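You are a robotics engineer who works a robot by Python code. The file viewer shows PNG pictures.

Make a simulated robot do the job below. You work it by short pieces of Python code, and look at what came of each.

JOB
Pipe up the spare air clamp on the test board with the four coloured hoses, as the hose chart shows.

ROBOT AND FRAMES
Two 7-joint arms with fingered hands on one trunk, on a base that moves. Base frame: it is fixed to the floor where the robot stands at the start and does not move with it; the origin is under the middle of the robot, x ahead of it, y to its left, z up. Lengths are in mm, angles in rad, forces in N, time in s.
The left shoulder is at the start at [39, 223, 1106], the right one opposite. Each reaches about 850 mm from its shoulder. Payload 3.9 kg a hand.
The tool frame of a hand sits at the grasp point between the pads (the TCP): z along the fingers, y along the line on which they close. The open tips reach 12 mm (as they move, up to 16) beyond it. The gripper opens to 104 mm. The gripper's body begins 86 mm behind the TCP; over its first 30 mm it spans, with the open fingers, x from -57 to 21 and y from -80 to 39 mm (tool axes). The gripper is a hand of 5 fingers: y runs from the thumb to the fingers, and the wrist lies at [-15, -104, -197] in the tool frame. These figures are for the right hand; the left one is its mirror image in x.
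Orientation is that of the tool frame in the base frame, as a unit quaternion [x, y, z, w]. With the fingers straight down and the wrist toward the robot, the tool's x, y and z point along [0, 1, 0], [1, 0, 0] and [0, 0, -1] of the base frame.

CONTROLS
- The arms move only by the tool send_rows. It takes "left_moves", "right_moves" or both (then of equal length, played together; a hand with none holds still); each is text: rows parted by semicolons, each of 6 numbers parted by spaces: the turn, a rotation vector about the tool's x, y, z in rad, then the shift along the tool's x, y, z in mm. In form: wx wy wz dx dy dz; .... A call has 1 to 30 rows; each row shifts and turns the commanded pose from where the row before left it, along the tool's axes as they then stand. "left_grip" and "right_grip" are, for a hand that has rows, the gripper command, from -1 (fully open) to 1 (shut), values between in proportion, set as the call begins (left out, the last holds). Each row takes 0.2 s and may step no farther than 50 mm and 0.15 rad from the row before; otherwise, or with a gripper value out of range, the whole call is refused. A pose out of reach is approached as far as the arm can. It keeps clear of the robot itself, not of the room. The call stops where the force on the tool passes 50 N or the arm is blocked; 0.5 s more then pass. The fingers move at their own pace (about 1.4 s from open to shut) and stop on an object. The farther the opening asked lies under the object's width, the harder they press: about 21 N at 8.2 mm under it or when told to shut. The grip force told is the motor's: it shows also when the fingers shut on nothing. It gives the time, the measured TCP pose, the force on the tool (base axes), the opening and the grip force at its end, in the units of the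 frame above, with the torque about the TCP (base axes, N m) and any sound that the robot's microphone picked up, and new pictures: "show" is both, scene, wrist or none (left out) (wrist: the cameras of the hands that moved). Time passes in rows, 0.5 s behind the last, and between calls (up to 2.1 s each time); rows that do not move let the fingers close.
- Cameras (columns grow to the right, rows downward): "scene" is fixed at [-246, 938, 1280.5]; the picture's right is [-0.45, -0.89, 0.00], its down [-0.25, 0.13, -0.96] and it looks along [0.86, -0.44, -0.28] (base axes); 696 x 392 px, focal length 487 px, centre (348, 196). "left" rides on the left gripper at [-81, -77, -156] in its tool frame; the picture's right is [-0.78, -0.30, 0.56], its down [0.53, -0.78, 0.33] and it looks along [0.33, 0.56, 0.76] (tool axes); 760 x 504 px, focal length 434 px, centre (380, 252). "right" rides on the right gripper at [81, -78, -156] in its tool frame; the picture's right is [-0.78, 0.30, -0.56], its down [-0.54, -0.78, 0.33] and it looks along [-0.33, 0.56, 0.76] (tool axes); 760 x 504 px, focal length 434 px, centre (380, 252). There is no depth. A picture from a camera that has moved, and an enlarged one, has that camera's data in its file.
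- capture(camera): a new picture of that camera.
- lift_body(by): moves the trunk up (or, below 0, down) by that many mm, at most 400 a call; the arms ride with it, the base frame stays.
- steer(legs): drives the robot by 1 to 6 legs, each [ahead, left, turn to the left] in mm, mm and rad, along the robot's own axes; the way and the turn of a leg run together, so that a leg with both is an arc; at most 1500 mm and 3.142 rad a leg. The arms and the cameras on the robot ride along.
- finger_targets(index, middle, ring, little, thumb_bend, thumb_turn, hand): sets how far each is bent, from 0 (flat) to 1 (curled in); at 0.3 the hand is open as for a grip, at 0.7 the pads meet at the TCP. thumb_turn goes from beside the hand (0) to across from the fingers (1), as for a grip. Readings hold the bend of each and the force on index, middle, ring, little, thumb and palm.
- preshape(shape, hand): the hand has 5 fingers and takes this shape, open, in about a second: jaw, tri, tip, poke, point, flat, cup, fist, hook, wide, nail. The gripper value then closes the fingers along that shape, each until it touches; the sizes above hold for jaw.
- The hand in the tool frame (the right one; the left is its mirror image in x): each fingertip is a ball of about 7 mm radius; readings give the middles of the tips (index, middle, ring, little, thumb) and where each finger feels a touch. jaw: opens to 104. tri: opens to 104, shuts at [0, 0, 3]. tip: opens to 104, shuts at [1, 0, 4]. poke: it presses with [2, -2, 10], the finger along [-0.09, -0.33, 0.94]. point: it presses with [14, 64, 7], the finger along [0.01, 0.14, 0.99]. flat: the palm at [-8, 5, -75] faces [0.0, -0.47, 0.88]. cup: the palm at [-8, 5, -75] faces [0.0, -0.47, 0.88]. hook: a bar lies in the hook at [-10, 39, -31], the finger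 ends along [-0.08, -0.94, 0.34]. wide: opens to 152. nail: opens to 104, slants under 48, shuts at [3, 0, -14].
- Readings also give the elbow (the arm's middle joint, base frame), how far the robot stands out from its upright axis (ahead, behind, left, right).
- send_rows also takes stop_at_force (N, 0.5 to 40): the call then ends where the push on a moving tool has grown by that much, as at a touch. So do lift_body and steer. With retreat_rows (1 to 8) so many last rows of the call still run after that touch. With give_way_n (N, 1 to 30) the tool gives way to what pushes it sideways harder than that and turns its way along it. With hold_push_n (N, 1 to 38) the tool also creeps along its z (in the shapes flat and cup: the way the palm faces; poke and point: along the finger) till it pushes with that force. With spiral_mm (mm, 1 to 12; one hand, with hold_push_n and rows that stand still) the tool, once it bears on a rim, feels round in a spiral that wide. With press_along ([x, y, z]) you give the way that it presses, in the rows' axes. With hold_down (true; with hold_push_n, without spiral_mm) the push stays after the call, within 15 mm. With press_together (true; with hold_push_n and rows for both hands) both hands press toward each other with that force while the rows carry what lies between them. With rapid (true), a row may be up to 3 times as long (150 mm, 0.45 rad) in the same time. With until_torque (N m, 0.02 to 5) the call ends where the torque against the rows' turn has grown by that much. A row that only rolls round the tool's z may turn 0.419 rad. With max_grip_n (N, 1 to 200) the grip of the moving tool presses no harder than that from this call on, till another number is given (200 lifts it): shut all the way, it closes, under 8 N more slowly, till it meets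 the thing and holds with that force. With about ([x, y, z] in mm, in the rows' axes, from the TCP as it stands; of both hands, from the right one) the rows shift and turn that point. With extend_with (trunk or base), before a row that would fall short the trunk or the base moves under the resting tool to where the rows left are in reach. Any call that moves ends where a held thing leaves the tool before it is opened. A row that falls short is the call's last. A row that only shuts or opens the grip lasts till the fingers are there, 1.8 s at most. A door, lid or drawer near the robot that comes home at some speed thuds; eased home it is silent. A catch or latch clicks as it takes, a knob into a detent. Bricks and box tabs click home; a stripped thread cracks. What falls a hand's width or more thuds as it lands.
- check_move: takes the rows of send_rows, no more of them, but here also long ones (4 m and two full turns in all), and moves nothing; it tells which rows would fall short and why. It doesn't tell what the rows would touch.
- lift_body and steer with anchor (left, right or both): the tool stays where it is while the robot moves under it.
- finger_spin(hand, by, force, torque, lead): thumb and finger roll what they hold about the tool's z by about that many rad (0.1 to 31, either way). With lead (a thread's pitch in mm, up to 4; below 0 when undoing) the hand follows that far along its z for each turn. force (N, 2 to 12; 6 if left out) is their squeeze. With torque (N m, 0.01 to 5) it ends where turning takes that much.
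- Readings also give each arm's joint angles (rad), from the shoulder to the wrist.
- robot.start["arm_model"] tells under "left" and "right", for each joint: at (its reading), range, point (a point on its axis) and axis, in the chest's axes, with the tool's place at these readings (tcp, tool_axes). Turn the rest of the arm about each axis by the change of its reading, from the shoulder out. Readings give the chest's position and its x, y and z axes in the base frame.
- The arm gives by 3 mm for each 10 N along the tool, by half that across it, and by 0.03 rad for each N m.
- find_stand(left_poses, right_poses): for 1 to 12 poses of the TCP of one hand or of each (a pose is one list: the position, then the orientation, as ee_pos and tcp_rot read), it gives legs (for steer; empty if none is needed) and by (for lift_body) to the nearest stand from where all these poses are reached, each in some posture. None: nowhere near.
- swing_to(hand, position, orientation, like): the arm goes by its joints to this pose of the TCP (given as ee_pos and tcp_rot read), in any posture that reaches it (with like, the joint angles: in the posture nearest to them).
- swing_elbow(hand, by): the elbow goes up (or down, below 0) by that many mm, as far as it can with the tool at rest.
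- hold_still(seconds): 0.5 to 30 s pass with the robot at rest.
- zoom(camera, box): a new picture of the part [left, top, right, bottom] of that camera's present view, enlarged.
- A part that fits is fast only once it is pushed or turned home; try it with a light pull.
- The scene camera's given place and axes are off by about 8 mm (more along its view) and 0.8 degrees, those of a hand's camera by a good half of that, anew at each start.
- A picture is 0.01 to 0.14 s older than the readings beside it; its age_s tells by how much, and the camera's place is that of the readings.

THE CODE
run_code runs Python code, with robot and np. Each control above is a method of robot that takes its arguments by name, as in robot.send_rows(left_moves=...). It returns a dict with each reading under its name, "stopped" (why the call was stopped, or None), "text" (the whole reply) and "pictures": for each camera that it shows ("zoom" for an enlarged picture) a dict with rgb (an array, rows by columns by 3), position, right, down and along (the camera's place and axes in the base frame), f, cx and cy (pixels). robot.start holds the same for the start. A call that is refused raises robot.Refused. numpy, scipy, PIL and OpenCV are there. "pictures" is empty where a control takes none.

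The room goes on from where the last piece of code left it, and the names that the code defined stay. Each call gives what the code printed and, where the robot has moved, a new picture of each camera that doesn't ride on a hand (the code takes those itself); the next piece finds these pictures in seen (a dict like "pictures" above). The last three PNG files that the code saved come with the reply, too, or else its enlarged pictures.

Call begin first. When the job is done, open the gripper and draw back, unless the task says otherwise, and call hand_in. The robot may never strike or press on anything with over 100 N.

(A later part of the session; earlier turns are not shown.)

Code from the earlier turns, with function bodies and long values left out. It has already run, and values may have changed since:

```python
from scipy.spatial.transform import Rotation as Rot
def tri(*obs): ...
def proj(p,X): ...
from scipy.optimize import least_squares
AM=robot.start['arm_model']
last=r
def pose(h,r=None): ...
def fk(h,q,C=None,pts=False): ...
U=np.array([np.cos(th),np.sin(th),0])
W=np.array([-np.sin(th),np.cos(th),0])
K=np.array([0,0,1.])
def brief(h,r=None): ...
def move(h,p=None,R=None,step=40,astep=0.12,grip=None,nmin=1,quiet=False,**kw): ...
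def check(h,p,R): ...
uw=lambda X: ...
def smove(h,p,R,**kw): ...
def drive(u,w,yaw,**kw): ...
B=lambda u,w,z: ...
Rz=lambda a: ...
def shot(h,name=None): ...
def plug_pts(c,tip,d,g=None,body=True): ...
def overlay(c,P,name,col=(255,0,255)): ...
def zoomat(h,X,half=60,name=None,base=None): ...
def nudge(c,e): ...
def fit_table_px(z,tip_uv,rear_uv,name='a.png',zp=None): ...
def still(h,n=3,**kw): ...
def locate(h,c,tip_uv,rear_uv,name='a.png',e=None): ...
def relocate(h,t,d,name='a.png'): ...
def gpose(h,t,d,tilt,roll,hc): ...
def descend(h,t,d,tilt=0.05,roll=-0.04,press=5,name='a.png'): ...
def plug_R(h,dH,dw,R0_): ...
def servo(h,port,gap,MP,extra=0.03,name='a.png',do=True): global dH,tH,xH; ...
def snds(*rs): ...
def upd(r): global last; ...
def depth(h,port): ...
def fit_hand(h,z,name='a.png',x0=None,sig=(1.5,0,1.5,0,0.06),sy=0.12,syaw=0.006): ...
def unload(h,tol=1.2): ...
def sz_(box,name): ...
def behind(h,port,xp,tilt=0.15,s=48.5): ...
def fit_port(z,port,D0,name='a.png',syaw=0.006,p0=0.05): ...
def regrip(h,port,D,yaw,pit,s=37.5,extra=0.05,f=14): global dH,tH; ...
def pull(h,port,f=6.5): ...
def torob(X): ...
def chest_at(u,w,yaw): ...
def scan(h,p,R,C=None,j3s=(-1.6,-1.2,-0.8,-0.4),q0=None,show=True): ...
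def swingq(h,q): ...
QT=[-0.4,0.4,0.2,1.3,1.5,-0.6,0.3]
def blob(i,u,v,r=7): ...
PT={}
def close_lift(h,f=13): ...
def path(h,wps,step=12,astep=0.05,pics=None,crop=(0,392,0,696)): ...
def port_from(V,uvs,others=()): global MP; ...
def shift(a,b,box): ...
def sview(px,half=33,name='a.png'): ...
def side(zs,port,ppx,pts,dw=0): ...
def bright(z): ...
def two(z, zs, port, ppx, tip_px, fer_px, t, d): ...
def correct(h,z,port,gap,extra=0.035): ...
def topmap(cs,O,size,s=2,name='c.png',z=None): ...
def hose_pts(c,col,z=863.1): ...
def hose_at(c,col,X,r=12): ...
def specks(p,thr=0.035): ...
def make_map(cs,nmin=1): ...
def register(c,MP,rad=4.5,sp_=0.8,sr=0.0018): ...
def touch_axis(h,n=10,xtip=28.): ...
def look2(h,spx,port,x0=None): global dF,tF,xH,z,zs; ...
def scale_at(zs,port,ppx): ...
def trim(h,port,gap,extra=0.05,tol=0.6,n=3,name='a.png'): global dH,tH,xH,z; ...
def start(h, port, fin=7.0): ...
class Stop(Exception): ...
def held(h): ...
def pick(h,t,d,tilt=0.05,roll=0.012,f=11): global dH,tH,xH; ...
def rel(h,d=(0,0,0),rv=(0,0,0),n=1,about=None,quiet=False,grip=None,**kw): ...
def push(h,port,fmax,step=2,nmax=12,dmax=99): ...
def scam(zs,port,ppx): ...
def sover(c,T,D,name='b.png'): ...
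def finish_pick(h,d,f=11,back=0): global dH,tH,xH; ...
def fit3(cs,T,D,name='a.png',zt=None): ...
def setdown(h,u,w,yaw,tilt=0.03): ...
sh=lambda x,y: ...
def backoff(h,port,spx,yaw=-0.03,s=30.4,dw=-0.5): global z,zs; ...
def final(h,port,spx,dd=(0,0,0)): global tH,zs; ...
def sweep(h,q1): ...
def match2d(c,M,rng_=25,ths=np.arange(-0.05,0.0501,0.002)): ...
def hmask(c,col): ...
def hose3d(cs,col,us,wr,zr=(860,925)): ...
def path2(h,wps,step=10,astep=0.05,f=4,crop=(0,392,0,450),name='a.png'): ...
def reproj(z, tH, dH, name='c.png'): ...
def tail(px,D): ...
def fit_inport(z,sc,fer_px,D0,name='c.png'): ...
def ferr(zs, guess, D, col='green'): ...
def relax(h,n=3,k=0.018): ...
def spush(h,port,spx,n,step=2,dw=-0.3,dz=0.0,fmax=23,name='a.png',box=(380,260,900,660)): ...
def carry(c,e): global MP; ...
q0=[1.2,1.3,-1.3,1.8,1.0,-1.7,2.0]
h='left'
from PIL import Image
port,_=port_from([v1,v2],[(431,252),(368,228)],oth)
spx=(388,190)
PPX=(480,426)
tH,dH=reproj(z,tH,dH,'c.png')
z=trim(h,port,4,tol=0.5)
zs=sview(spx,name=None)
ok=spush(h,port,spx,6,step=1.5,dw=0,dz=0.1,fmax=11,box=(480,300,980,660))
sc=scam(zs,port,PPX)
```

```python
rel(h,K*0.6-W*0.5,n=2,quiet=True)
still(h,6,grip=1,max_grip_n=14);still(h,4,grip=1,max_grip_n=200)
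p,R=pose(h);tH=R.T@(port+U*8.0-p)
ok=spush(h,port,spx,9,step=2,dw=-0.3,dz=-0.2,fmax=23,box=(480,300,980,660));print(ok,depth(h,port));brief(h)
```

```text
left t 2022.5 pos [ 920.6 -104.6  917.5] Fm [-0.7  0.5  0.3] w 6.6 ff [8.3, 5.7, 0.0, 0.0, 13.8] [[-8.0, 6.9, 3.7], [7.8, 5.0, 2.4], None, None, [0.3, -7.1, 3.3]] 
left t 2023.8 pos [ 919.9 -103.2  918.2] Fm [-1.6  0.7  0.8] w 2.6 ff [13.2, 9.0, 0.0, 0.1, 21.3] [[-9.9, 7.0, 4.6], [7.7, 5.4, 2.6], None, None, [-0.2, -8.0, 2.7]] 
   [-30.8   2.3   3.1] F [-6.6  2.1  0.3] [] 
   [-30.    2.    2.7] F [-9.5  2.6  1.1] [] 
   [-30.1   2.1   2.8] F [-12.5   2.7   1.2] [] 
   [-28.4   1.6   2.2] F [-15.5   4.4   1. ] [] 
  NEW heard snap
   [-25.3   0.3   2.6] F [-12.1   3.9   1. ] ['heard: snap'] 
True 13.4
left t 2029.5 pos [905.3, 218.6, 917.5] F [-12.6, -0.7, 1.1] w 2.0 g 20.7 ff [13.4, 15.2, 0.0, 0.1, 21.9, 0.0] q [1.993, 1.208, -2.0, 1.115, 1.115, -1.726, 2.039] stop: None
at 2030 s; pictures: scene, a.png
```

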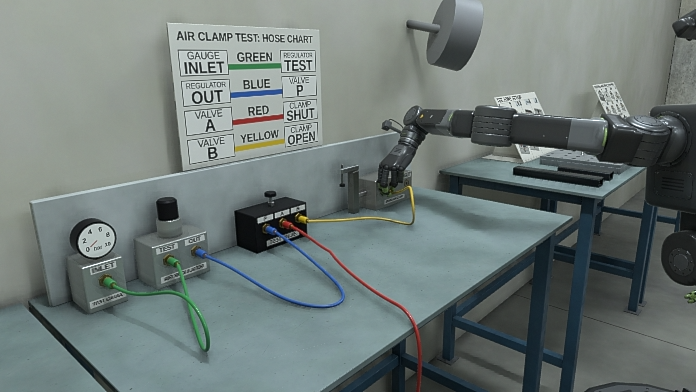

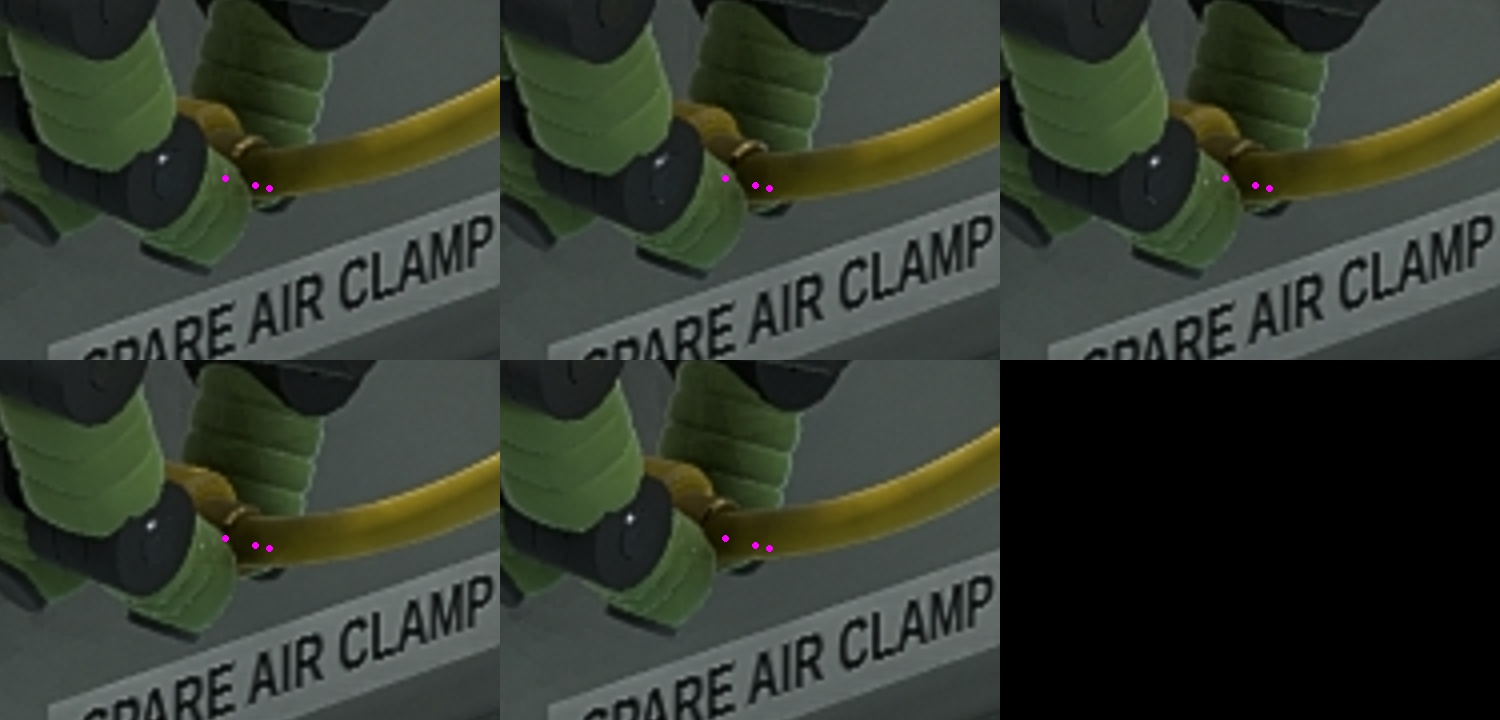

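```python
unload(h);pull(h,port);unload(h);still(h,4,grip=0.58);p,R=pose(h)
move(h,p+K*25-U*4,R,step=6,quiet=True);move(h,p+K*110-U*70,R,step=20,grip=0.5);zs=sview(spx,name='b.png')
upd(robot.hold_still(seconds=0.5));c=shot(h);Image.fromarray(c['rgb']).save('a.png')
```

```text
unloaded [-1.6  3.6  0.3] [ 923.811 -104.857  916.6  ]
  pull depth 11.7 [2.2 2.8 2.1] []
  pull depth 11.4 [4.7 2.8 0.8] []
  pull depth 11.1 [7.1 2.4 1.1] []
unloaded [0.5 1.7 0.4] [ 923.552 -107.317  918.2  ]
left t 2041.4 pos [ 923.7 -105.8  917.8] Fm [0.5 0.4 0.2] w 22.6 ff [0.0, 0.1, 0.0, 0.0, 0.0] None 
left t 2045.3 pos [839.3, 194.4, 1027.1] F [-0.3, 0.1, -1.6] w 25.7 g 0.1 ff [0.0, 0.0, 0.0, 0.0, 0.0, 0.1] q [2.724, 1.306, -2.449, 1.45, 1.161, -2.016, 2.039] stop: None
at 2046 s; pictures: scene, b.png, a.png
```

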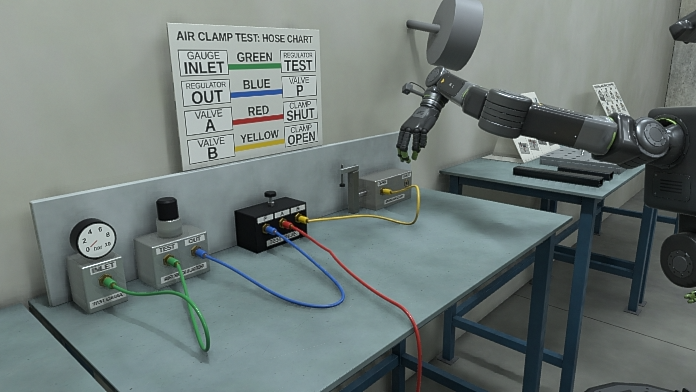

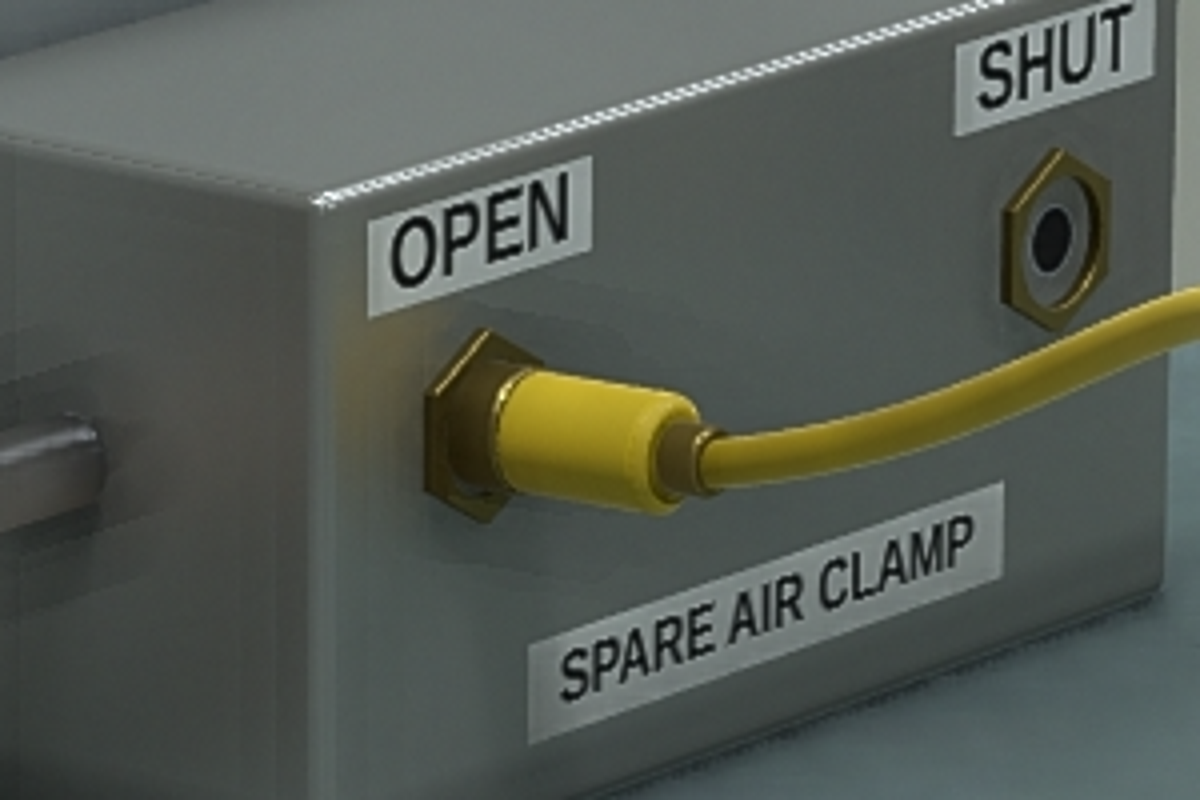

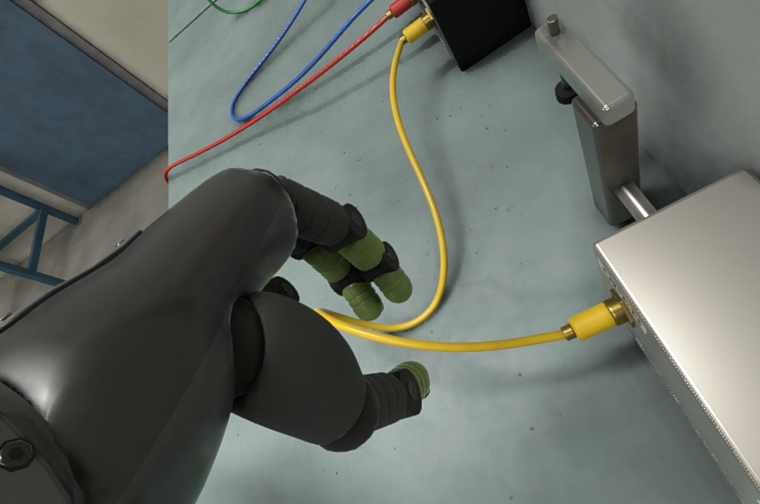

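```python
print(QT,PT,q0)
for k in ('left','right'):
    print(k,np.array(AM[k]['range']).round(2).tolist());print(robot.start.get(k+'_joint angles'),robot.start.get(k+'_ee_pos'),last[k+'_joint angles'])
print(last['stands out'],last['robot x, y, heading'],last['chest position'])
```

```text
[-0.4, 0.4, 0.2, 1.3, 1.5, -0.6, 0.3] {'P': array([775.336, 642.515, 914.9  ]), 'A': array([793.167, 596.119, 914.9  ]), 'B': array([810.92, 549.52, 914.9 ]), 'OUT': array([709.681, 809.938, 914.9  ]), 'TEST': array([705.387, 848.639, 914.9  ])} [1.2, 1.3, -1.3, 1.8, 1.0, -1.7, 2.0]
left [[-1.15, 2.97], [-0.4, 2.57], [-2.57, 2.57], [0.03, 2.51], [-2.86, 2.86], [-2.01, 2.01], [-3.0, 3.0]]
[0.394, 1.712, 0.358, 1.948, 1.693, -1.524, 0.426] [379.9, 428.1, 1124.6] [2.724, 1.306, -2.447, 1.45, 1.161, -2.016, 2.039]
right [[-1.15, 2.97], [-0.4, 2.57], [-2.57, 2.57], [0.03, 2.51], [-2.86, 2.86], [-2.01, 2.01], [-3.0, 3.0]]
[2.251, 0.297, -1.344, 1.663, -1.614, 1.782, -1.787] [436.6, 1.2, 1186.1] [-0.347, 0.276, 0.384, 1.347, 1.403, -0.737, 0.234]
[451.0, 411.0, 694.0, 502.0] [343.5, -367.8, -0.201] [346.2, -364.8, 1095.6]
at 2046 s; pictures: none, as the robot has not moved
```

```python
def Rh(phi,psi=0):
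    # right hand: phi=0 fingers pointing left, index up; phi=pi/2 fingers down, index left; psi turns about the vertical
    zt=W*np.cos(phi)-K*np.sin(phi);xt=K*np.cos(phi)+W*np.sin(phi)
    return Rz(psi)@np.column_stack([xt,np.cross(zt,xt),zt])
way=[(470,385,480,0,-0.5),(420,280,540,0.3,-0.4),(400,130,760,0.9,-0.3),(420,30,950,1.4,-0.2),(600,-150,930,1.57,0),(730,-280,875,1.57,0.2)]
lo,hi=np.array(AM['right']['range']).T
for st in ((-30,200,0.2),(0,250,0.0),(0,300,0.0),(-50,300,0.3),(50,300,0)):
    print(st);q=np.array([0.5,0.2,0,1.0,1.0,0,0])
    for (u,w,z_,ph,ps),dz in zip(way,(-120,-120,-50,0,0,0)):
        cp,cR=chest_at(*st);C=(cp+K*dz,cR);p=B(u,w,z_);R=Rh(ph,ps);qp=q.copy()
        def f(q):
            a,B_=fk('right',q,C);return np.r_[a-p,300*Rot.from_matrix(B_@R.T).as_rotvec(),1.0*(q-qp)]
        s=least_squares(f,np.clip(q,lo+.01,hi-.01),bounds=(lo,hi));q=s.x
        print('  ',(u,w,z_),q.round(2),'err',np.linalg.norm(s.fun[:6]).round(0),'elbow',uw(fk('right',q,C,True)[2][3]).round(0))
```

```text
(-30, 200, 0.2)
   (470, 385, 480) [ 0.41 -0.21 -0.67  0.53  0.69  0.8   1.08] err 0.0 elbow [142.  91. 672.]
   (420, 280, 540) [-0.14 -0.08 -0.26  1.64  0.37 -0.09  0.86] err 0.0 elbow [-15.  10. 651.]
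   (400, 130, 760) [-0.02  0.16 -0.07  2.46  0.17 -1.41  0.95] err 0.0 elbow [ 42. -62. 718.]
   (420, 30, 950) [ 0.86  0.9  -0.35  2.43  0.87 -2.01  1.28] err 0.0 elbow [ 256. -225.  950.]
   (600, -150, 930) [ 0.92  1.03 -0.33  1.59  0.92 -1.49  0.36] err 0.0 elbow [ 244. -255.  984.]
   (730, -280, 875) [ 1.57  0.71 -0.4   0.13  0.9  -1.06 -0.76] err 18.0 elbow [ 344. -163. 1080.]
(0, 250, 0.0)
   (470, 385, 480) [ 0.34 -0.16 -0.85  0.67  0.68  0.73  1.1 ] err 0.0 elbow [124.  95. 661.]
   (420, 280, 540) [-0.12  0.08 -0.45  1.66  0.42 -0.1   0.93] err 0.0 elbow [-16.  11. 649.]
   (400, 130, 760) [ 0.06  0.43 -0.24  2.43  0.34 -1.32  1.1 ] err 0.0 elbow [  45. -103.  741.]
   (420, 30, 950) [ 0.86  0.74 -0.33  2.38  0.84 -2.01  1.08] err 0.0 elbow [ 221. -189.  924.]
   (600, -150, 930) [ 1.06  0.81 -0.38  1.47  0.85 -1.52  0.18] err 0.0 elbow [ 239. -203.  970.]
   (730, -280, 875) [ 1.58  0.55 -0.44  0.13  0.93 -1.03 -0.8 ] err 42.0 elbow [ 325. -136. 1079.]
(0, 300, 0.0)
   (470, 385, 480) [ 0.29 -0.01 -0.88  0.85  0.74  0.68  1.1 ] err 0.0 elbow [112.  96. 651.]
   (420, 280, 540) [-0.11  0.23 -0.45  1.71  0.52 -0.07  0.96] err 0.0 elbow [-15.  11. 655.]
   (400, 130, 760) [ 0.01  0.71 -0.16  2.41  0.51 -1.15  1.21] err 0.0 elbow [  34. -132.  789.]
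   (420, 30, 950) [ 0.75  0.93 -0.2   2.35  0.96 -1.85  1.  ] err 0.0 elbow [ 174. -182.  943.]
   (600, -150, 930) [ 1.07  0.86 -0.36  1.35  0.91 -1.47  0.06] err 0.0 elbow [ 230. -166.  981.]
   (730, -280, 875) [ 1.57  0.61 -0.5   0.13  1.02 -1.01 -0.86] err 64.0 elbow [ 315. -102. 1078.]
(-50, 300, 0.3)
   (470, 385, 480) [ 0.23  0.12 -0.64  0.95  0.83  0.69  1.06] err 0.0 elbow [115.  90. 649.]
   (420, 280, 540) [-0.23  0.21 -0.15  1.75  0.63 -0.04  0.9 ] err 0.0 elbow [-12.  10. 663.]
   (400, 130, 760) [-0.35  0.65  0.33  2.44  0.58 -1.09  1.16] err 0.0 elbow [  21. -122.  802.]
   (420, 30, 950) [-0.1   1.23  0.63  2.37  1.09 -1.64  1.06] err 0.0 elbow [ 141. -200.  991.]
   (600, -150, 930) [ 0.67  1.16  0.05  1.36  0.99 -1.43  0.04] err 0.0 elbow [ 225. -162.  990.]
   (730, -280, 875) [ 1.52  0.94 -0.28  0.13  0.9  -1.03 -0.9 ] err 65.0 elbow [ 322.  -90. 1078.]
(50, 300, 0)
   (470, 385, 480) [ 0.17  0.04 -0.89  1.    0.77  0.69  1.01] err 0.0 elbow [120.  81. 645.]
   (420, 280, 540) [-0.26  0.24 -0.44  1.8   0.58 -0.03  0.85] err 0.0 elbow [ -9.   7. 667.]
   (400, 130, 760) [-0.19  0.75 -0.09  2.51  0.48 -1.07  1.23] err 10.0 elbow [  37. -145.  806.]
   (420, 30, 950) [ 0.63  1.09 -0.1   2.51  1.09 -1.79  1.13] err 0.0 elbow [ 183. -212.  968.]
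   (600, -150, 930) [ 0.91  1.   -0.29  1.57  1.01 -1.48  0.16] err 0.0 elbow [ 233. -195.  978.]
   (730, -280, 875) [ 1.57  0.65 -0.42  0.13  0.97 -1.1  -0.9 ] err 30.0 elbow [ 356. -114. 1080.]
at 2046 s; pictures: none, as the robot has not moved
```

```python
upd(robot.lift_body(by=80));brief(h)
drive(-30,-150,-0.55)
print(uw(pose('left')[0]))
QTL=[-0.35,0.35,0.3,1.35,1.4,-0.7,0.25]
sweep('left',QTL)
```

```text
left t 2047.4 pos [838.4, 192.2, 1107.5] F [-0.2, -0.2, 0.1] w 25.7 g 0.0 ff [0.0, 0.0, 0.0, 0.0, 0.0, 0.1] q [2.445, 1.264, -2.255, 1.367, 1.147, -2.007, 2.023] stop: None
base [ -28. -146.    0.] -0.549 None [450.0, 375.0, 694.0, 502.0]
[ 626.538  208.608 1107.7  ]
   [ 625.  206. 1111.] elbow [ 338.  248. 1251.] wrist [ 596.  101. 1306.]
   [ 665.   57. 1057.] elbow [ 384.  194. 1229.] wrist [ 610.   -5. 1265.]
   [641. -97. 961.] elbow [ 412.  143. 1159.] wrist [ 606.  -89. 1181.]
   [ 571. -210.  867.] elbow [ 400.  114. 1058.] wrist [ 586. -125. 1073.]
   [ 510. -252.  790.] elbow [335. 114. 956.] wrist [550. -99. 948.]
   [ 477. -193.  699.] elbow [222. 141. 889.] wrist [479.  -5. 820.]
   [416.  -6. 592.] elbow [ 83. 182. 884.] wrist [343. 152. 732.]
at 2050 s; pictures: scene
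```

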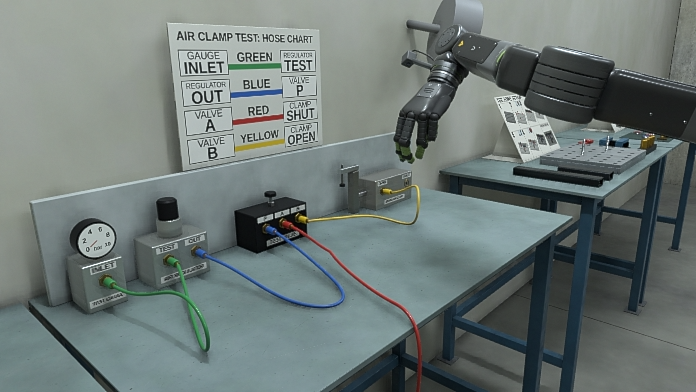

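```python
def sweep2(h,qa,qb,C):
    for s in np.linspace(0,1,6):
        p,R,P=fk(h,np.array(qa)+(np.array(qb)-np.array(qa))*s,C,pts=True);print('  ',uw(p).round(0),'elbow',uw(P[3]).round(0),'wrist',uw(P[5]).round(0))
C=chest_at(-30,-146,0.2)
qa=last['left_joint angles'];qm=[0.4,1.5,0.3,2.0,1.6,-1.5,0.4]
sweep2('left',qa,qm,C);print();sweep2('left',qm,QTL,C)
print(uw(fk('right',np.array(last['right_joint angles']),C)[0]))
```

```text
[ 208.  557. 1111.] elbow [ -31.  392. 1251.] wrist [ 259.  460. 1306.]
   [ 268.  481. 1075.] elbow [ -22.  398. 1215.] wrist [ 270.  423. 1291.]
   [ 290.  421. 1070.] elbow [ -31.  401. 1183.] wrist [ 253.  402. 1290.]
   [ 288.  381. 1088.] elbow [ -51.  401. 1164.] wrist [ 219.  390. 1300.]
   [ 276.  354. 1121.] elbow [ -75.  400. 1158.] wrist [ 179.  373. 1321.]
   [ 264.  326. 1160.] elbow [ -95.  399. 1166.] wrist [ 142.  343. 1347.]

   [ 264.  326. 1160.] elbow [ -95.  399. 1166.] wrist [ 142.  343. 1347.]
   [ 312.  335. 1083.] elbow [ -79.  389. 1090.] wrist [ 178.  400. 1251.]
   [337. 343. 982.] elbow [ -82.  359. 1016.] wrist [ 191.  433. 1126.]
   [331. 341. 859.] elbow [-102.  310.  952.] wrist [172. 435. 986.]
   [286. 317. 723.] elbow [-134.  245.  907.] wrist [120. 399. 849.]
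   [200. 259. 592.] elbow [-172.  170.  884.] wrist [ 39. 325. 732.]
[ 317.051 -439.245  571.305]
at 2050 s; pictures: none, as the robot has not moved
```

```python
drive(-30,-146,0.2)
swingq('left',qm);swingq('left',QTL)
print(uw(pose('left')[0]),uw(pose('right')[0]),last['stands out'])
```

```text
base [ -26. -151.    0.] 0.215 None [452.0, 374.0, 693.0, 502.0]
left t 2058.3 pos [127.4, 396.9, 1159.8] F [-0.2, 0.1, -0.3] w 25.7 g 0.0 ff [0.0, 0.0, 0.1, 0.0, 0.0, 0.0] q [0.445, 1.508, 0.258, 1.998, 1.609, -1.499, 0.407] stop: None
[ 256.  329. 1160.]
left t 2061.6 pos [92.7, 311.9, 589.9] F [0.1, 0.2, 0.0] w 25.7 g 0.0 ff [0.1, 0.0, 0.1, 0.0, 0.0, 0.1] q [-0.349, 0.344, 0.3, 1.353, 1.393, -0.7, 0.25] stop: None
[194. 261. 590.]
[193.98  261.241 589.9  ] [ 323.573 -434.828  569.5  ] [339.0, 375.0, 507.0, 503.0]
at 2062 s; pictures: scene
```

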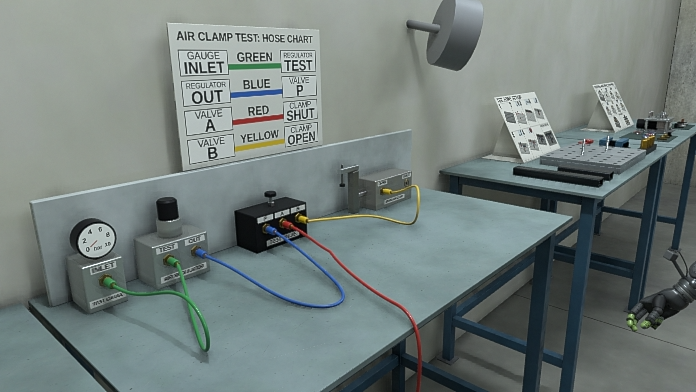

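```python
cl=shot('left');cr=shot('right')
Image.fromarray(np.hstack([cl['rgb'],cr['rgb']])).save('a.png')
print(proj(cl,B(470,385,480)),proj(cr,B(470,385,480)))
```

```text
[451.935  21.431] [-149.653  497.696]
at 2062 s; pictures: a.png
```

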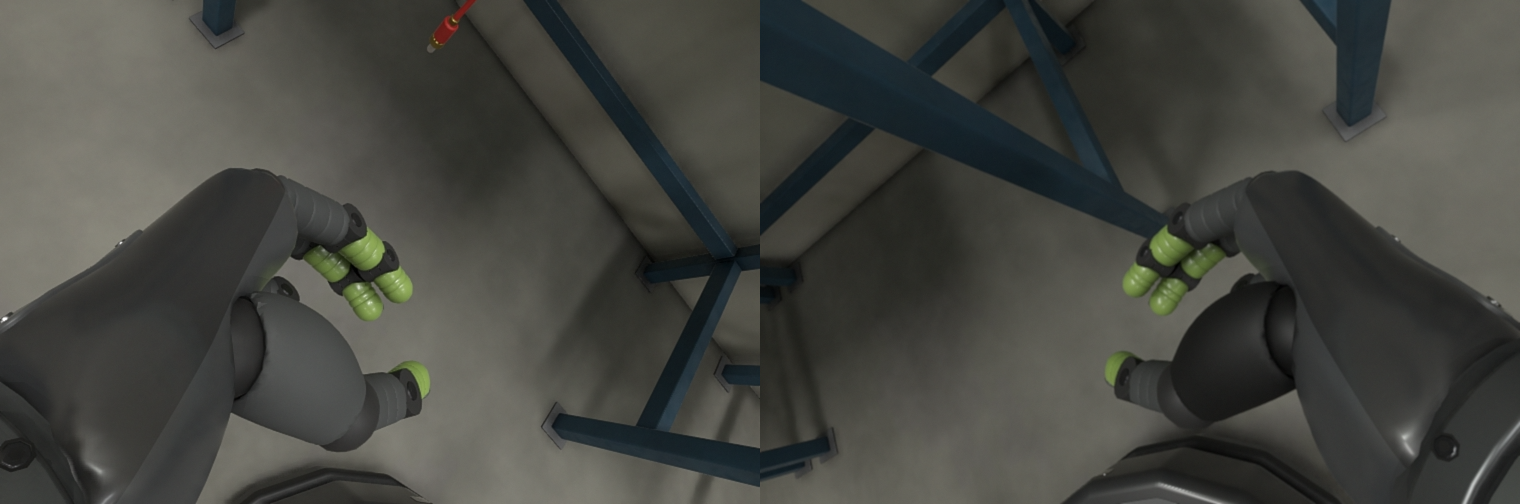

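```python
h='right'
drive(-30,380,0.1)
print(uw(pose('right')[0]),last['chest position'])
for zz in (480,):
  for ps in (-0.5,-0.8):
    p=B(400,300,zz+30);print(ps,check(h,p,Rh(0,ps))[:330])
cr=shot('right');Image.fromarray(cr['rgb']).save('a.png');print(proj(cr,B(470,385,480)))
```

```text
base [-33. 370.   0.] 0.11 None [339.0, 375.0, 507.0, 503.0]
[278.905  48.768 570.5  ] [-179.4, 326.7, 1173.9]
-0.5 right hand would fall short: row 4, 5 (row 4: the arm is stretched; short by 32.0 mm and 0.105 rad; the last pose is in reach with the trunk moved by -150.0 mm; with extend_with the robot looks for a place from which the rows are in reach)
right fingertips at the last pose, as now bent (base frame): [[294.0, 421.0, 519.0], [294.
-0.8 right hand would fall short: row 4, 5 (row 4: the arm is stretched; short by 22.0 mm and 0.07 rad; the last pose is in reach with the trunk moved by -150.0 mm; with extend_with the robot looks for a place from which the rows are in reach)
right fingertips at the last pose, as now bent (base frame): [[293.0, 414.0, 518.0], [293.0
[ 64.729 343.308]
at 2065 s; pictures: scene, a.png
```

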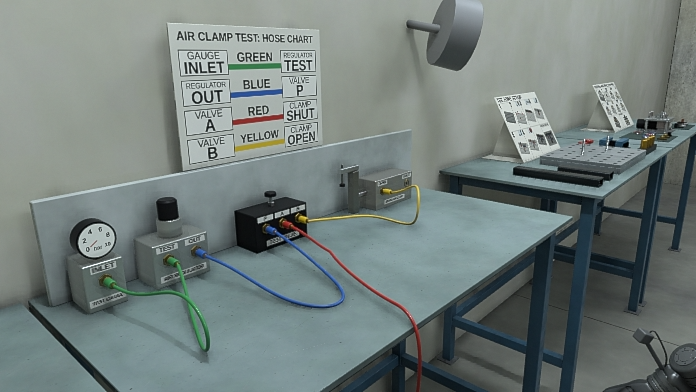

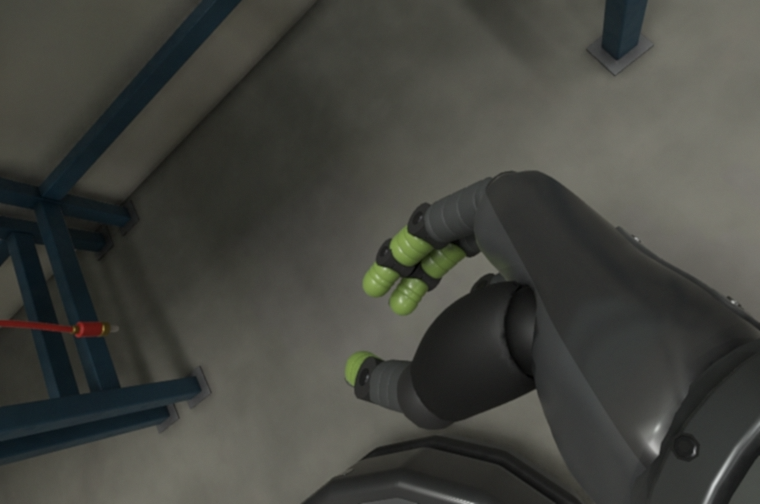

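```python
T,e=tri((cl,445,33),(cr,90,329));print(uw(T),e)
upd(robot.lift_body(by=-160));print(last['chest position'],uw(pose('right')[0]),uw(pose('left')[0]),last['stands out'])
R=Rh(0,-0.7);p=T-R[:,2]*100
print(uw(p),check(h,p,R)[:200]);print(check(h,T,R)[:200])
```

```text
[486.995 386.714 450.246] [0.7, 0.7]
[-127.2, 352.6, 1008.3] [279.784  48.553 409.4  ] [228.94  755.066 431.   ] [339.0, 440.0, 506.0, 502.0]
[422.574 310.23  450.246] every row is in reach
right fingertips at the last pose, as now bent (base frame): [[312.0, 433.0, 460.0], [312.0, 433.0, 442.0], [267.0, 388.0, 426.0], [263.0, 381.0, 415.0], [274.0, 447.0, 451.0]]
right hand would fall short: row 6, 7 (row 6: the arm would meet the robot's body; short by 18.0 mm and 0.035 rad; another posture of the arm reaches the last pose; with extend_with the robot looks fo
at 2068 s; pictures: scene
```

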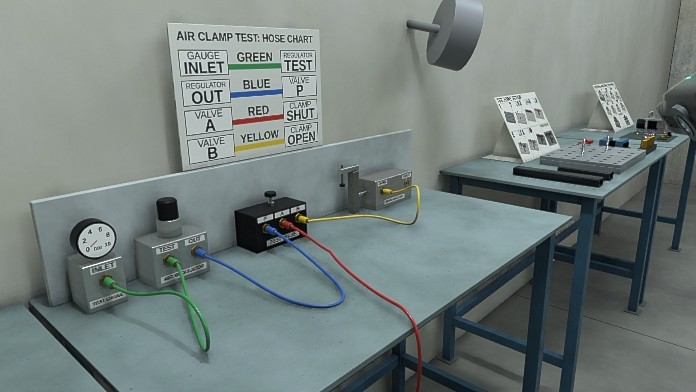

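```python
drive(-20,440,0.2)
for ps in (-0.7,-0.9):
    R=Rh(0,ps);print(ps,check(h,T,R)[:200])
R=Rh(0,-0.8);p=T-R[:,2]*90
r=smove(h,p,R,step=25,astep=0.1,quiet=True,grip=0.3);brief(h)
upd(robot.hold_still(seconds=0.8));c1=shot(h);Image.fromarray(c1['rgb']).save('a.png');print(proj(c1,T),last[h+'_fingertips'])
```

```text
base [-23. 440.   0.] 0.203 None [339.0, 439.0, 506.0, 502.0]
-0.7 every row is in reach
right fingertips at the last pose, as now bent (base frame): [[346.0, 528.0, 459.0], [346.0, 528.0, 441.0], [301.0, 482.0, 426.0], [297.0, 476.0, 415.0], [307.0, 542.0, 450.0]]
-0.9 right hand would fall short: row 4, 5 (row 4: the arm would meet the robot's body; short by 34.0 mm and 0.105 rad; another posture of the arm reaches the last pose; with extend_with the robot looks fo
NOT MOVED right hand would fall short: row 5 (row 5: the arm would meet the robot's body; short by 17.0 mm and 0.07 rad; another posture of the arm reaches the last pose; with extend_with the robot looks for a place from which the rows are in reach)
right fingertips at the last pose, as now bent (base frame): [[307.0, 445.0, 459.0], [307.0, 445.0, 441.0], [257.0, 404.0, 426.0], [253.0, 398.0, 415.0], [269.0, 462.0, 451.0]]
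right t 2069.4 pos [250.2, 249.2, 409.7] F [0.5, -1.0, 0.3] w 26.3 g 0.0 ff [0.0, 0.0, 0.1, 0.0, 0.0, 0.0] q [-0.333, 0.269, 0.408, 1.438, 1.45, -0.731, 0.215] stop: None
[-45.906 266.386] [[9.0, 20.1, 4.3], [-9.1, 19.9, 4.3], [-25.5, -7.1, -55.7], [-36.5, -8.4, -62.0], [0.3, -20.9, 2.4]]
at 2070 s; pictures: scene, a.png
```

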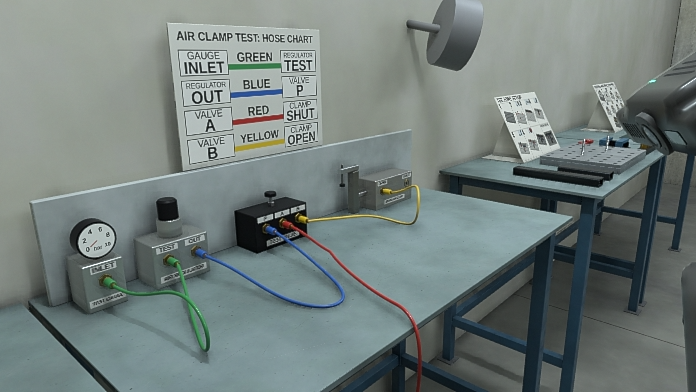

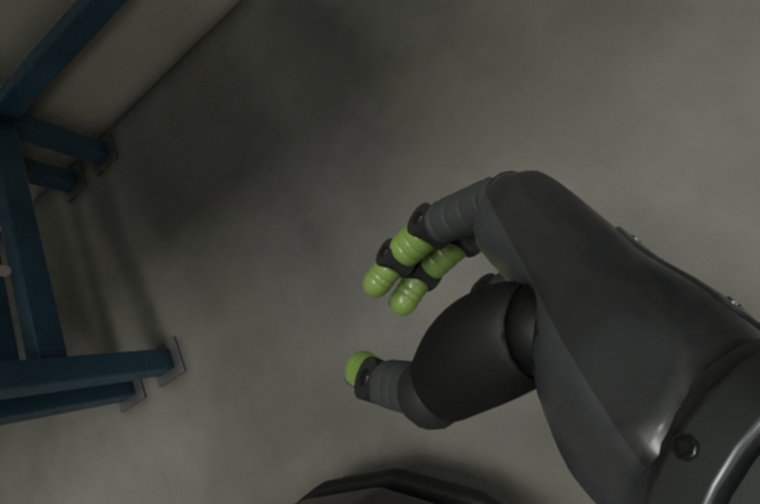

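```python
for ps in (-0.2,-0.35,-0.5,-0.6):
    R=Rh(0,ps);print(ps,check(h,T,R)[:100],'|',check(h,T-R[:,2]*90,R)[:100])
R=Rh(0,-0.4);p=T-R[:,2]*90
r=smove(h,p,R,step=25,astep=0.1,quiet=True,grip=0.3);brief(h)
upd(robot.hold_still(seconds=0.8));c1=shot(h);Image.fromarray(bright(c1)['rgb']).save('a.png');print(proj(c1,T),last[h+'_fingertips'])
```

```text
-0.2 every row is in reach
right fingertips at the last pose, as now bent (base frame): [[343.0, 538.0, 4 | every row is in reach
right fingertips at the last pose, as now bent (base frame): [[357.0, 449.0, 4
-0.35 every row is in reach
right fingertips at the last pose, as now bent (base frame): [[344.0, 535.0, 4 | every row is in reach
right fingertips at the last pose, as now bent (base frame): [[344.0, 445.0, 4
-0.5 every row is in reach
right fingertips at the last pose, as now bent (base frame): [[345.0, 532.0, 4 | every row is in reach
right fingertips at the last pose, as now bent (base frame): [[331.0, 443.0, 4
-0.6 every row is in reach
right fingertips at the last pose, as now bent (base frame): [[345.0, 530.0, 4 | every row is in reach
right fingertips at the last pose, as now bent (base frame): [[322.0, 443.0, 4
right t 2072.5 pos [321.3, 441.7, 450.7] F [-0.3, 0.1, -0.6] w 35.8 g 0.1 ff [0.0, 0.1, 0.1, 0.1, 0.0, 0.0] q [0.187, -0.016, 0.545, 0.81, 2.126, -1.119, -0.939] stop: None
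[299.742 351.122] [[8.9, 24.8, 4.2], [-8.9, 25.6, 3.8], [-25.5, -7.1, -55.7], [-36.5, -8.4, -62.0], [-1.0, -26.3, 3.4]]
at 2073 s; pictures: scene, a.png
```

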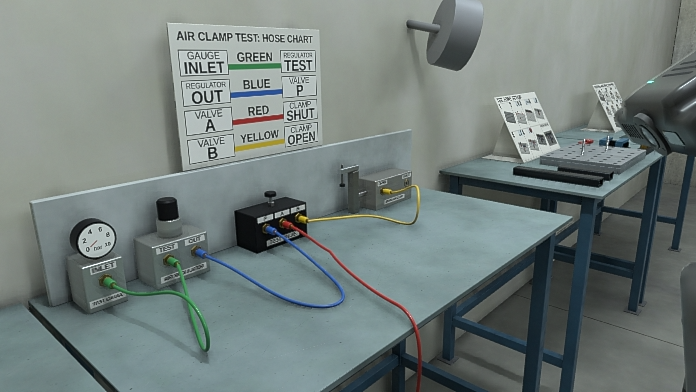

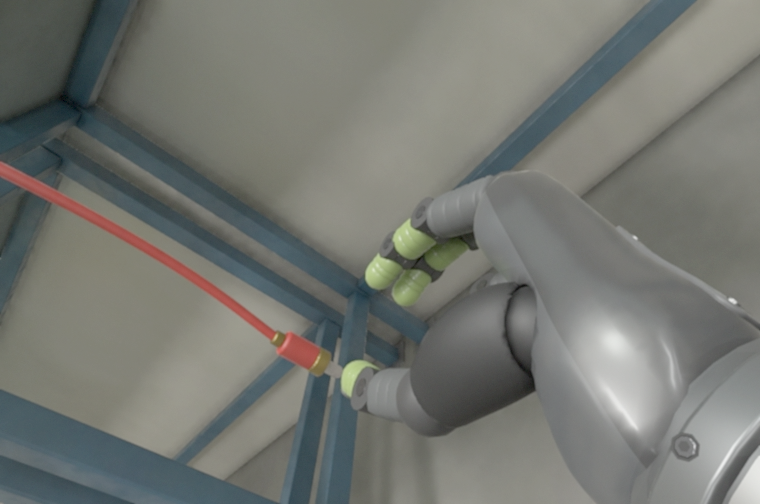

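```python
z1=zoomat(h,T,55,None,c1)
R=Rh(0,-0.4);p=T-R[:,2]*70+R[:,1]*70-K*40
r=smove(h,p,R,step=20,astep=0.1,quiet=True);brief(h)
upd(robot.hold_still(seconds=0.8));c2=shot(h);z2=zoomat(h,T,55,None,c2)
Image.fromarray(np.vstack([np.hstack([bright(z1)['rgb'],bright(z2)['rgb']]),np.hstack([bright(c1)['rgb'],bright(c2)['rgb']])])).save('a.png')
```

```text
NOT MOVED right hand would fall short: row 2 (row 2: the arm is stretched; short by 36.0 mm and 0.0 rad; the last pose is in reach with the trunk moved by -100.0 mm; with extend_with the robot looks for a place from which the rows are in reach)
right fingertips at the last pose, as now bent (base frame): [[415.0, 460.0, 419.0], [415.0, 460.0, 401.0], [380.0, 402.0, 384.0], [379.0, 395.0, 373.0], [364.0, 461.0, 409.0]]
right t 2073.3 pos [321.2, 441.9, 450.8] F [0.1, -0.6, -0.2] w 35.8 g 0.0 ff [0.1, 0.0, 0.1, 0.0, 0.1, 0.0] q [0.187, -0.017, 0.545, 0.81, 2.126, -1.119, -0.939] stop: None
at 2074 s; pictures: scene, a.png
```

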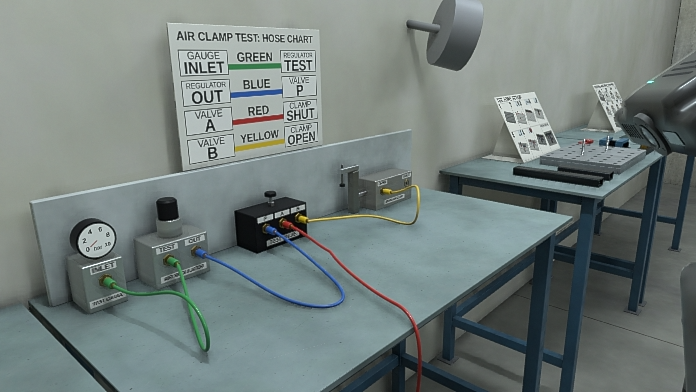

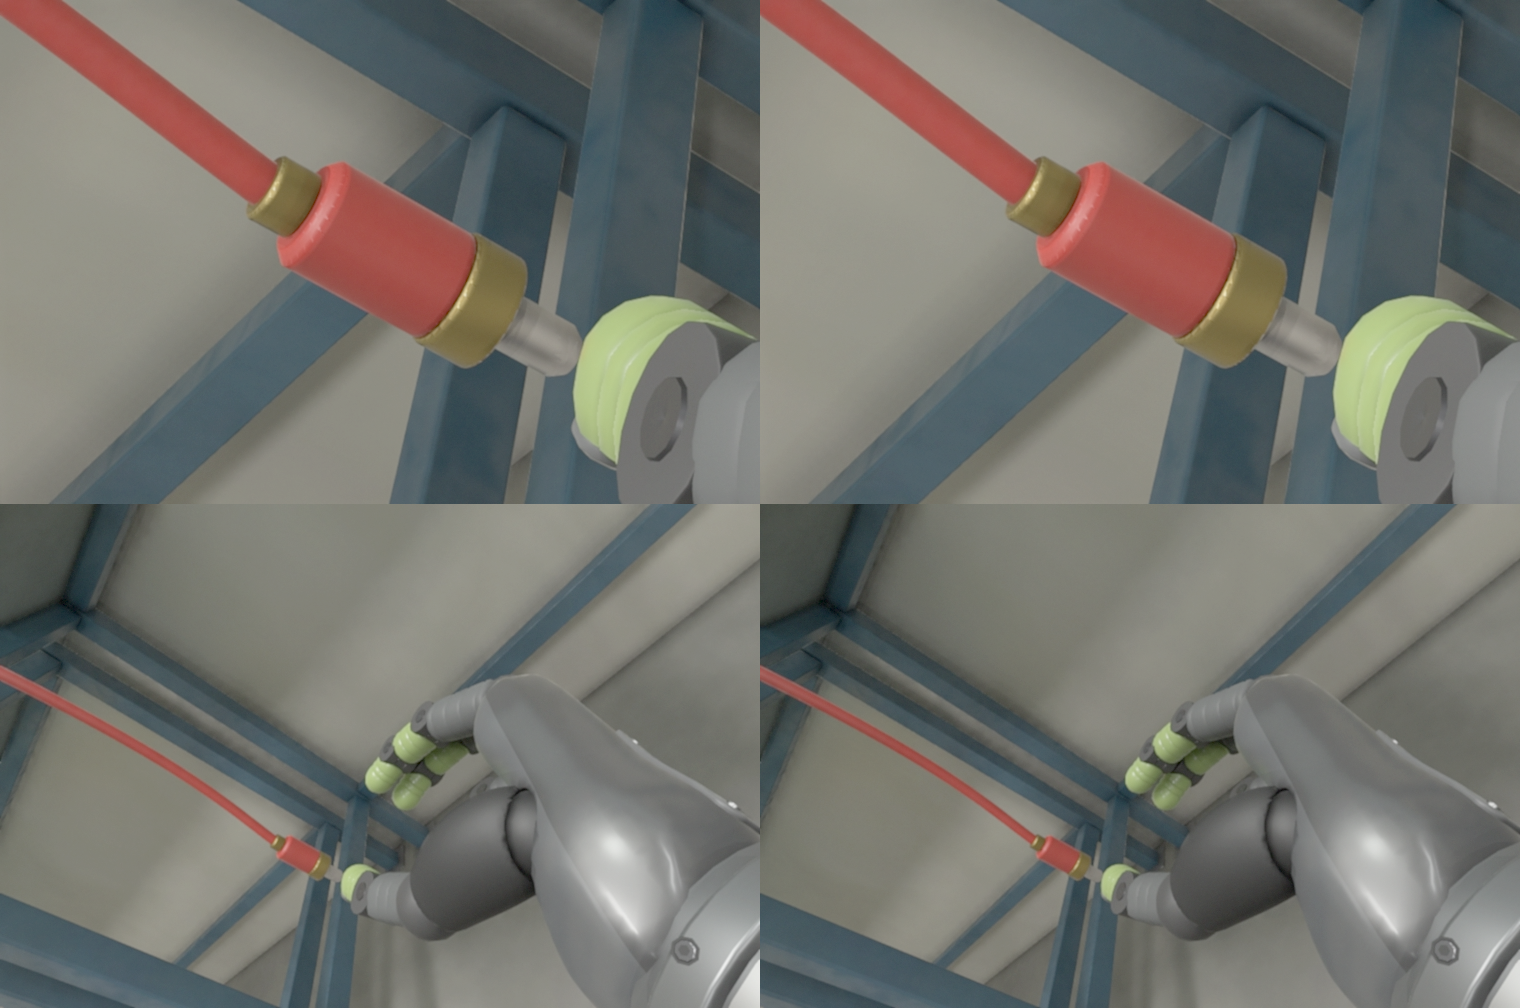

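```python
R=Rh(0,-0.15);p=T-R[:,2]*90+R[:,1]*45+K*45
r=smove(h,p,R,step=20,astep=0.1,quiet=True);brief(h)
upd(robot.hold_still(seconds=0.8));c2=shot(h);z2=zoomat(h,T,55,None,c2)
Image.fromarray(np.hstack([bright(z1)['rgb'],bright(z2)['rgb']])).save('a.png');print(uw(z2['position']-z1['position']))
```

```text
right t 2076.2 pos [384.5, 451.1, 495.0] F [0.6, 0.4, -0.1] w 35.8 g 0.1 ff [0.0, 0.1, 0.0, 0.0, 0.1, 0.0] q [0.379, 0.178, 0.41, 0.693, 2.021, -1.21, -0.731] stop: None
[ 98.853 -44.837  43.792]
at 2077 s; pictures: scene, a.png
```

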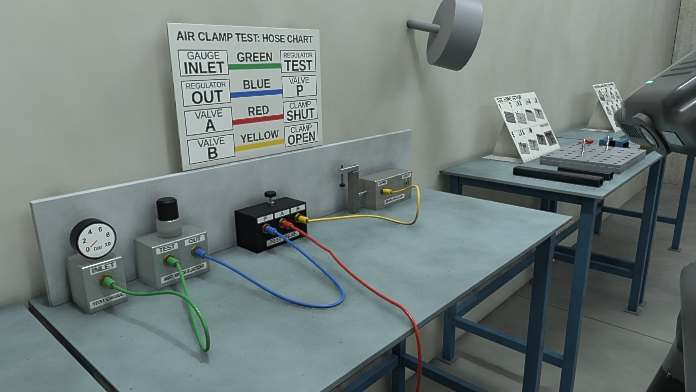

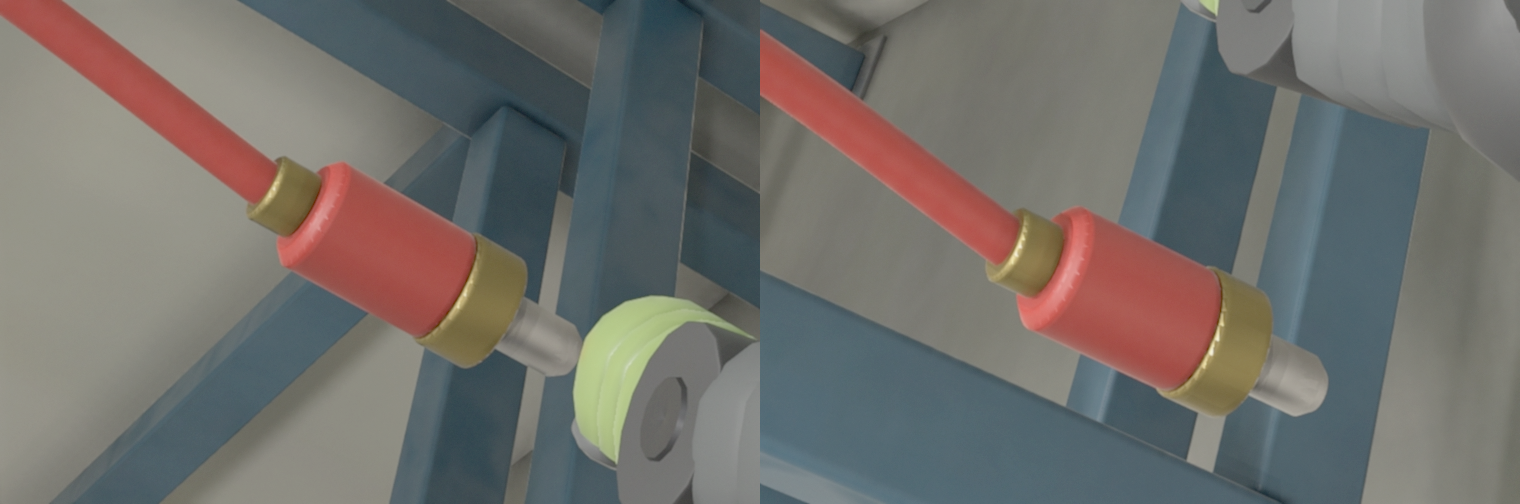

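```python
Tt,e1=tri((z1,567,355),(z2,554,388));Tf,e2=tri((z1,268,184),(z2,249,238));D=(Tt-Tf);print(uw(Tt),uw(Tf),e1,e2,np.linalg.norm(D));D/=np.linalg.norm(D);print(uw(D))
Cg=Tt-D*27
def Rg_(ps):
    R=Rh(0,ps);x=-D;zt=R[:,2]-x*(R[:,2]@x);zt/=np.linalg.norm(zt);return np.column_stack([x,np.cross(zt,x),zt])
Rg=Rg_(-0.4);pg=Cg-Rg@np.array([0,-0.5,2.0])
r=smove(h,pg-Rg[:,2]*70,Rg,step=20,astep=0.1,quiet=True);brief(h)
print(check(h,pg,Rg)[:200])
_=scan(h,pg,Rg,q0=last[h+'_joint angles'],j3s=(0.5,0))
```

```text
[484.07  384.252 421.954] [484.783 384.104 470.552] [0.9, 0.9] [1.0, 1.0] 48.60367138755904
[-0.015  0.003 -1.   ]
right t 2078.2 pos [320.2, 452.7, 447.9] F [0.4, -0.6, 0.0] w 35.9 g 0.1 ff [0.0, 0.0, 0.0, 0.0, 0.0, 0.1] q [0.209, -0.031, 0.552, 0.792, 2.098, -1.114, -0.939] stop: None
every row is in reach
right fingertips at the last pose, as now bent (base frame): [[350.0, 529.0, 458.0], [350.0, 529.0, 440.0], [315.0, 472.0, 425.0], [313.0, 465.0, 414.0], [299.0, 531.0, 450.0]]
0 [ 0.29 -0.11  0.5   0.74  2.11 -1.02 -1.03] margin 0.29 elbow [125. 269. 674.]
1 [ 0.24  0.07  0.    0.74  2.71 -0.89 -1.22] margin 0.15 elbow [122. 219. 672.]
at 2078 s; pictures: scene
```

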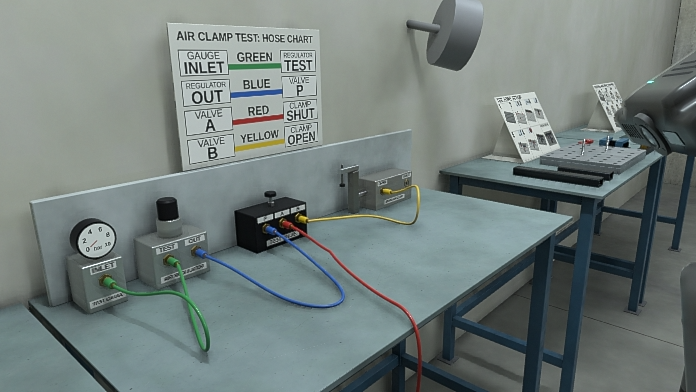

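```python
move(h,pg-Rg[:,2]*20,Rg,step=12,quiet=True);move(h,pg,Rg,step=5,quiet=True);upd(robot.hold_still(seconds=1.0));brief(h)
c=shot(h);z=zoomat(h,pose(h)[0],65,None,c)
overlay(bright(z),plug_pts(z,Tt,D)[0],'a.png')
p,R=pose(h);print(R.T@(Cg-p))
```

```text
right t 2082.0 pos [322.6, 524.8, 449.2] F [0.4, 0.7, 0.3] w 35.9 g 0.1 ff [0.0, 0.0, 0.1, 0.1, 0.0, 0.0] q [0.246, -0.03, 0.26, 0.75, 2.389, -0.942, -1.098] stop: None
[-0.229  0.761  2.18 ]
at 2082 s; pictures: scene, a.png
```

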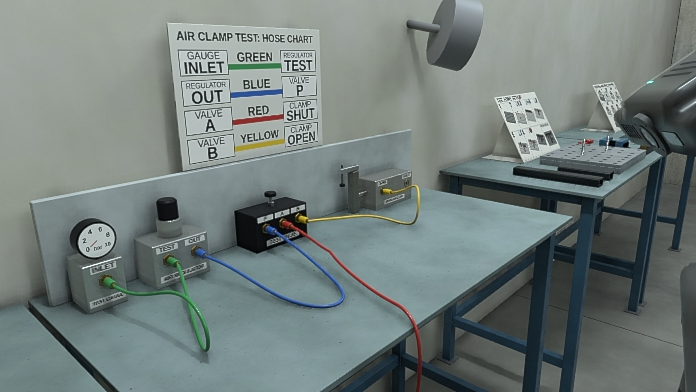

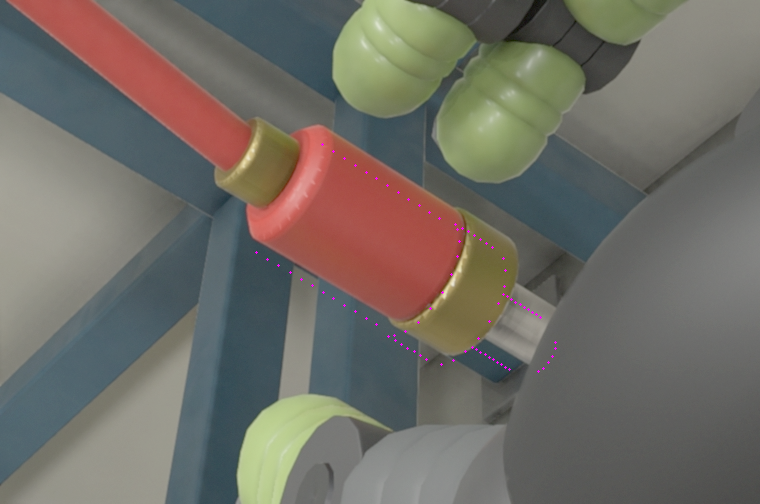

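```python
rel(h,R[:,1]*1.5,n=1,quiet=True)
still(h,8,grip=1,max_grip_n=7);still(h,3,grip=1,max_grip_n=12)
print(last[h+'_fingertips'])
c=shot(h);z=zoomat(h,pose(h)[0],65,None,c);Image.fromarray(bright(z)['rgb']).save('a.png')
```

```text
right t 2085.6 pos [484.4 382.1 447.7] Fm [ 0.1  0.1 -0.1] w 0.0 ff [1.6, 0.1, 0.0, 0.0, 0.7] [[9.4, 8.1, -14.2], None, None, None, [2.0, -3.5, -17.6]] 
right t 2086.3 pos [484.4 382.1 447.7] Fm [ 0.2  0.1 -0.2] w 0.0 ff [2.1, 0.0, 0.0, 0.0, 0.9] [[8.7, 8.9, -13.7], None, None, None, [3.6, -3.7, -17.8]] 
[[9.0, 4.8, 3.2], [-9.1, 2.6, 3.9], [-25.4, -4.5, -64.4], [-36.7, -4.8, -70.4], [0.1, -2.6, 1.7]]
at 2086 s; pictures: scene, a.png
```

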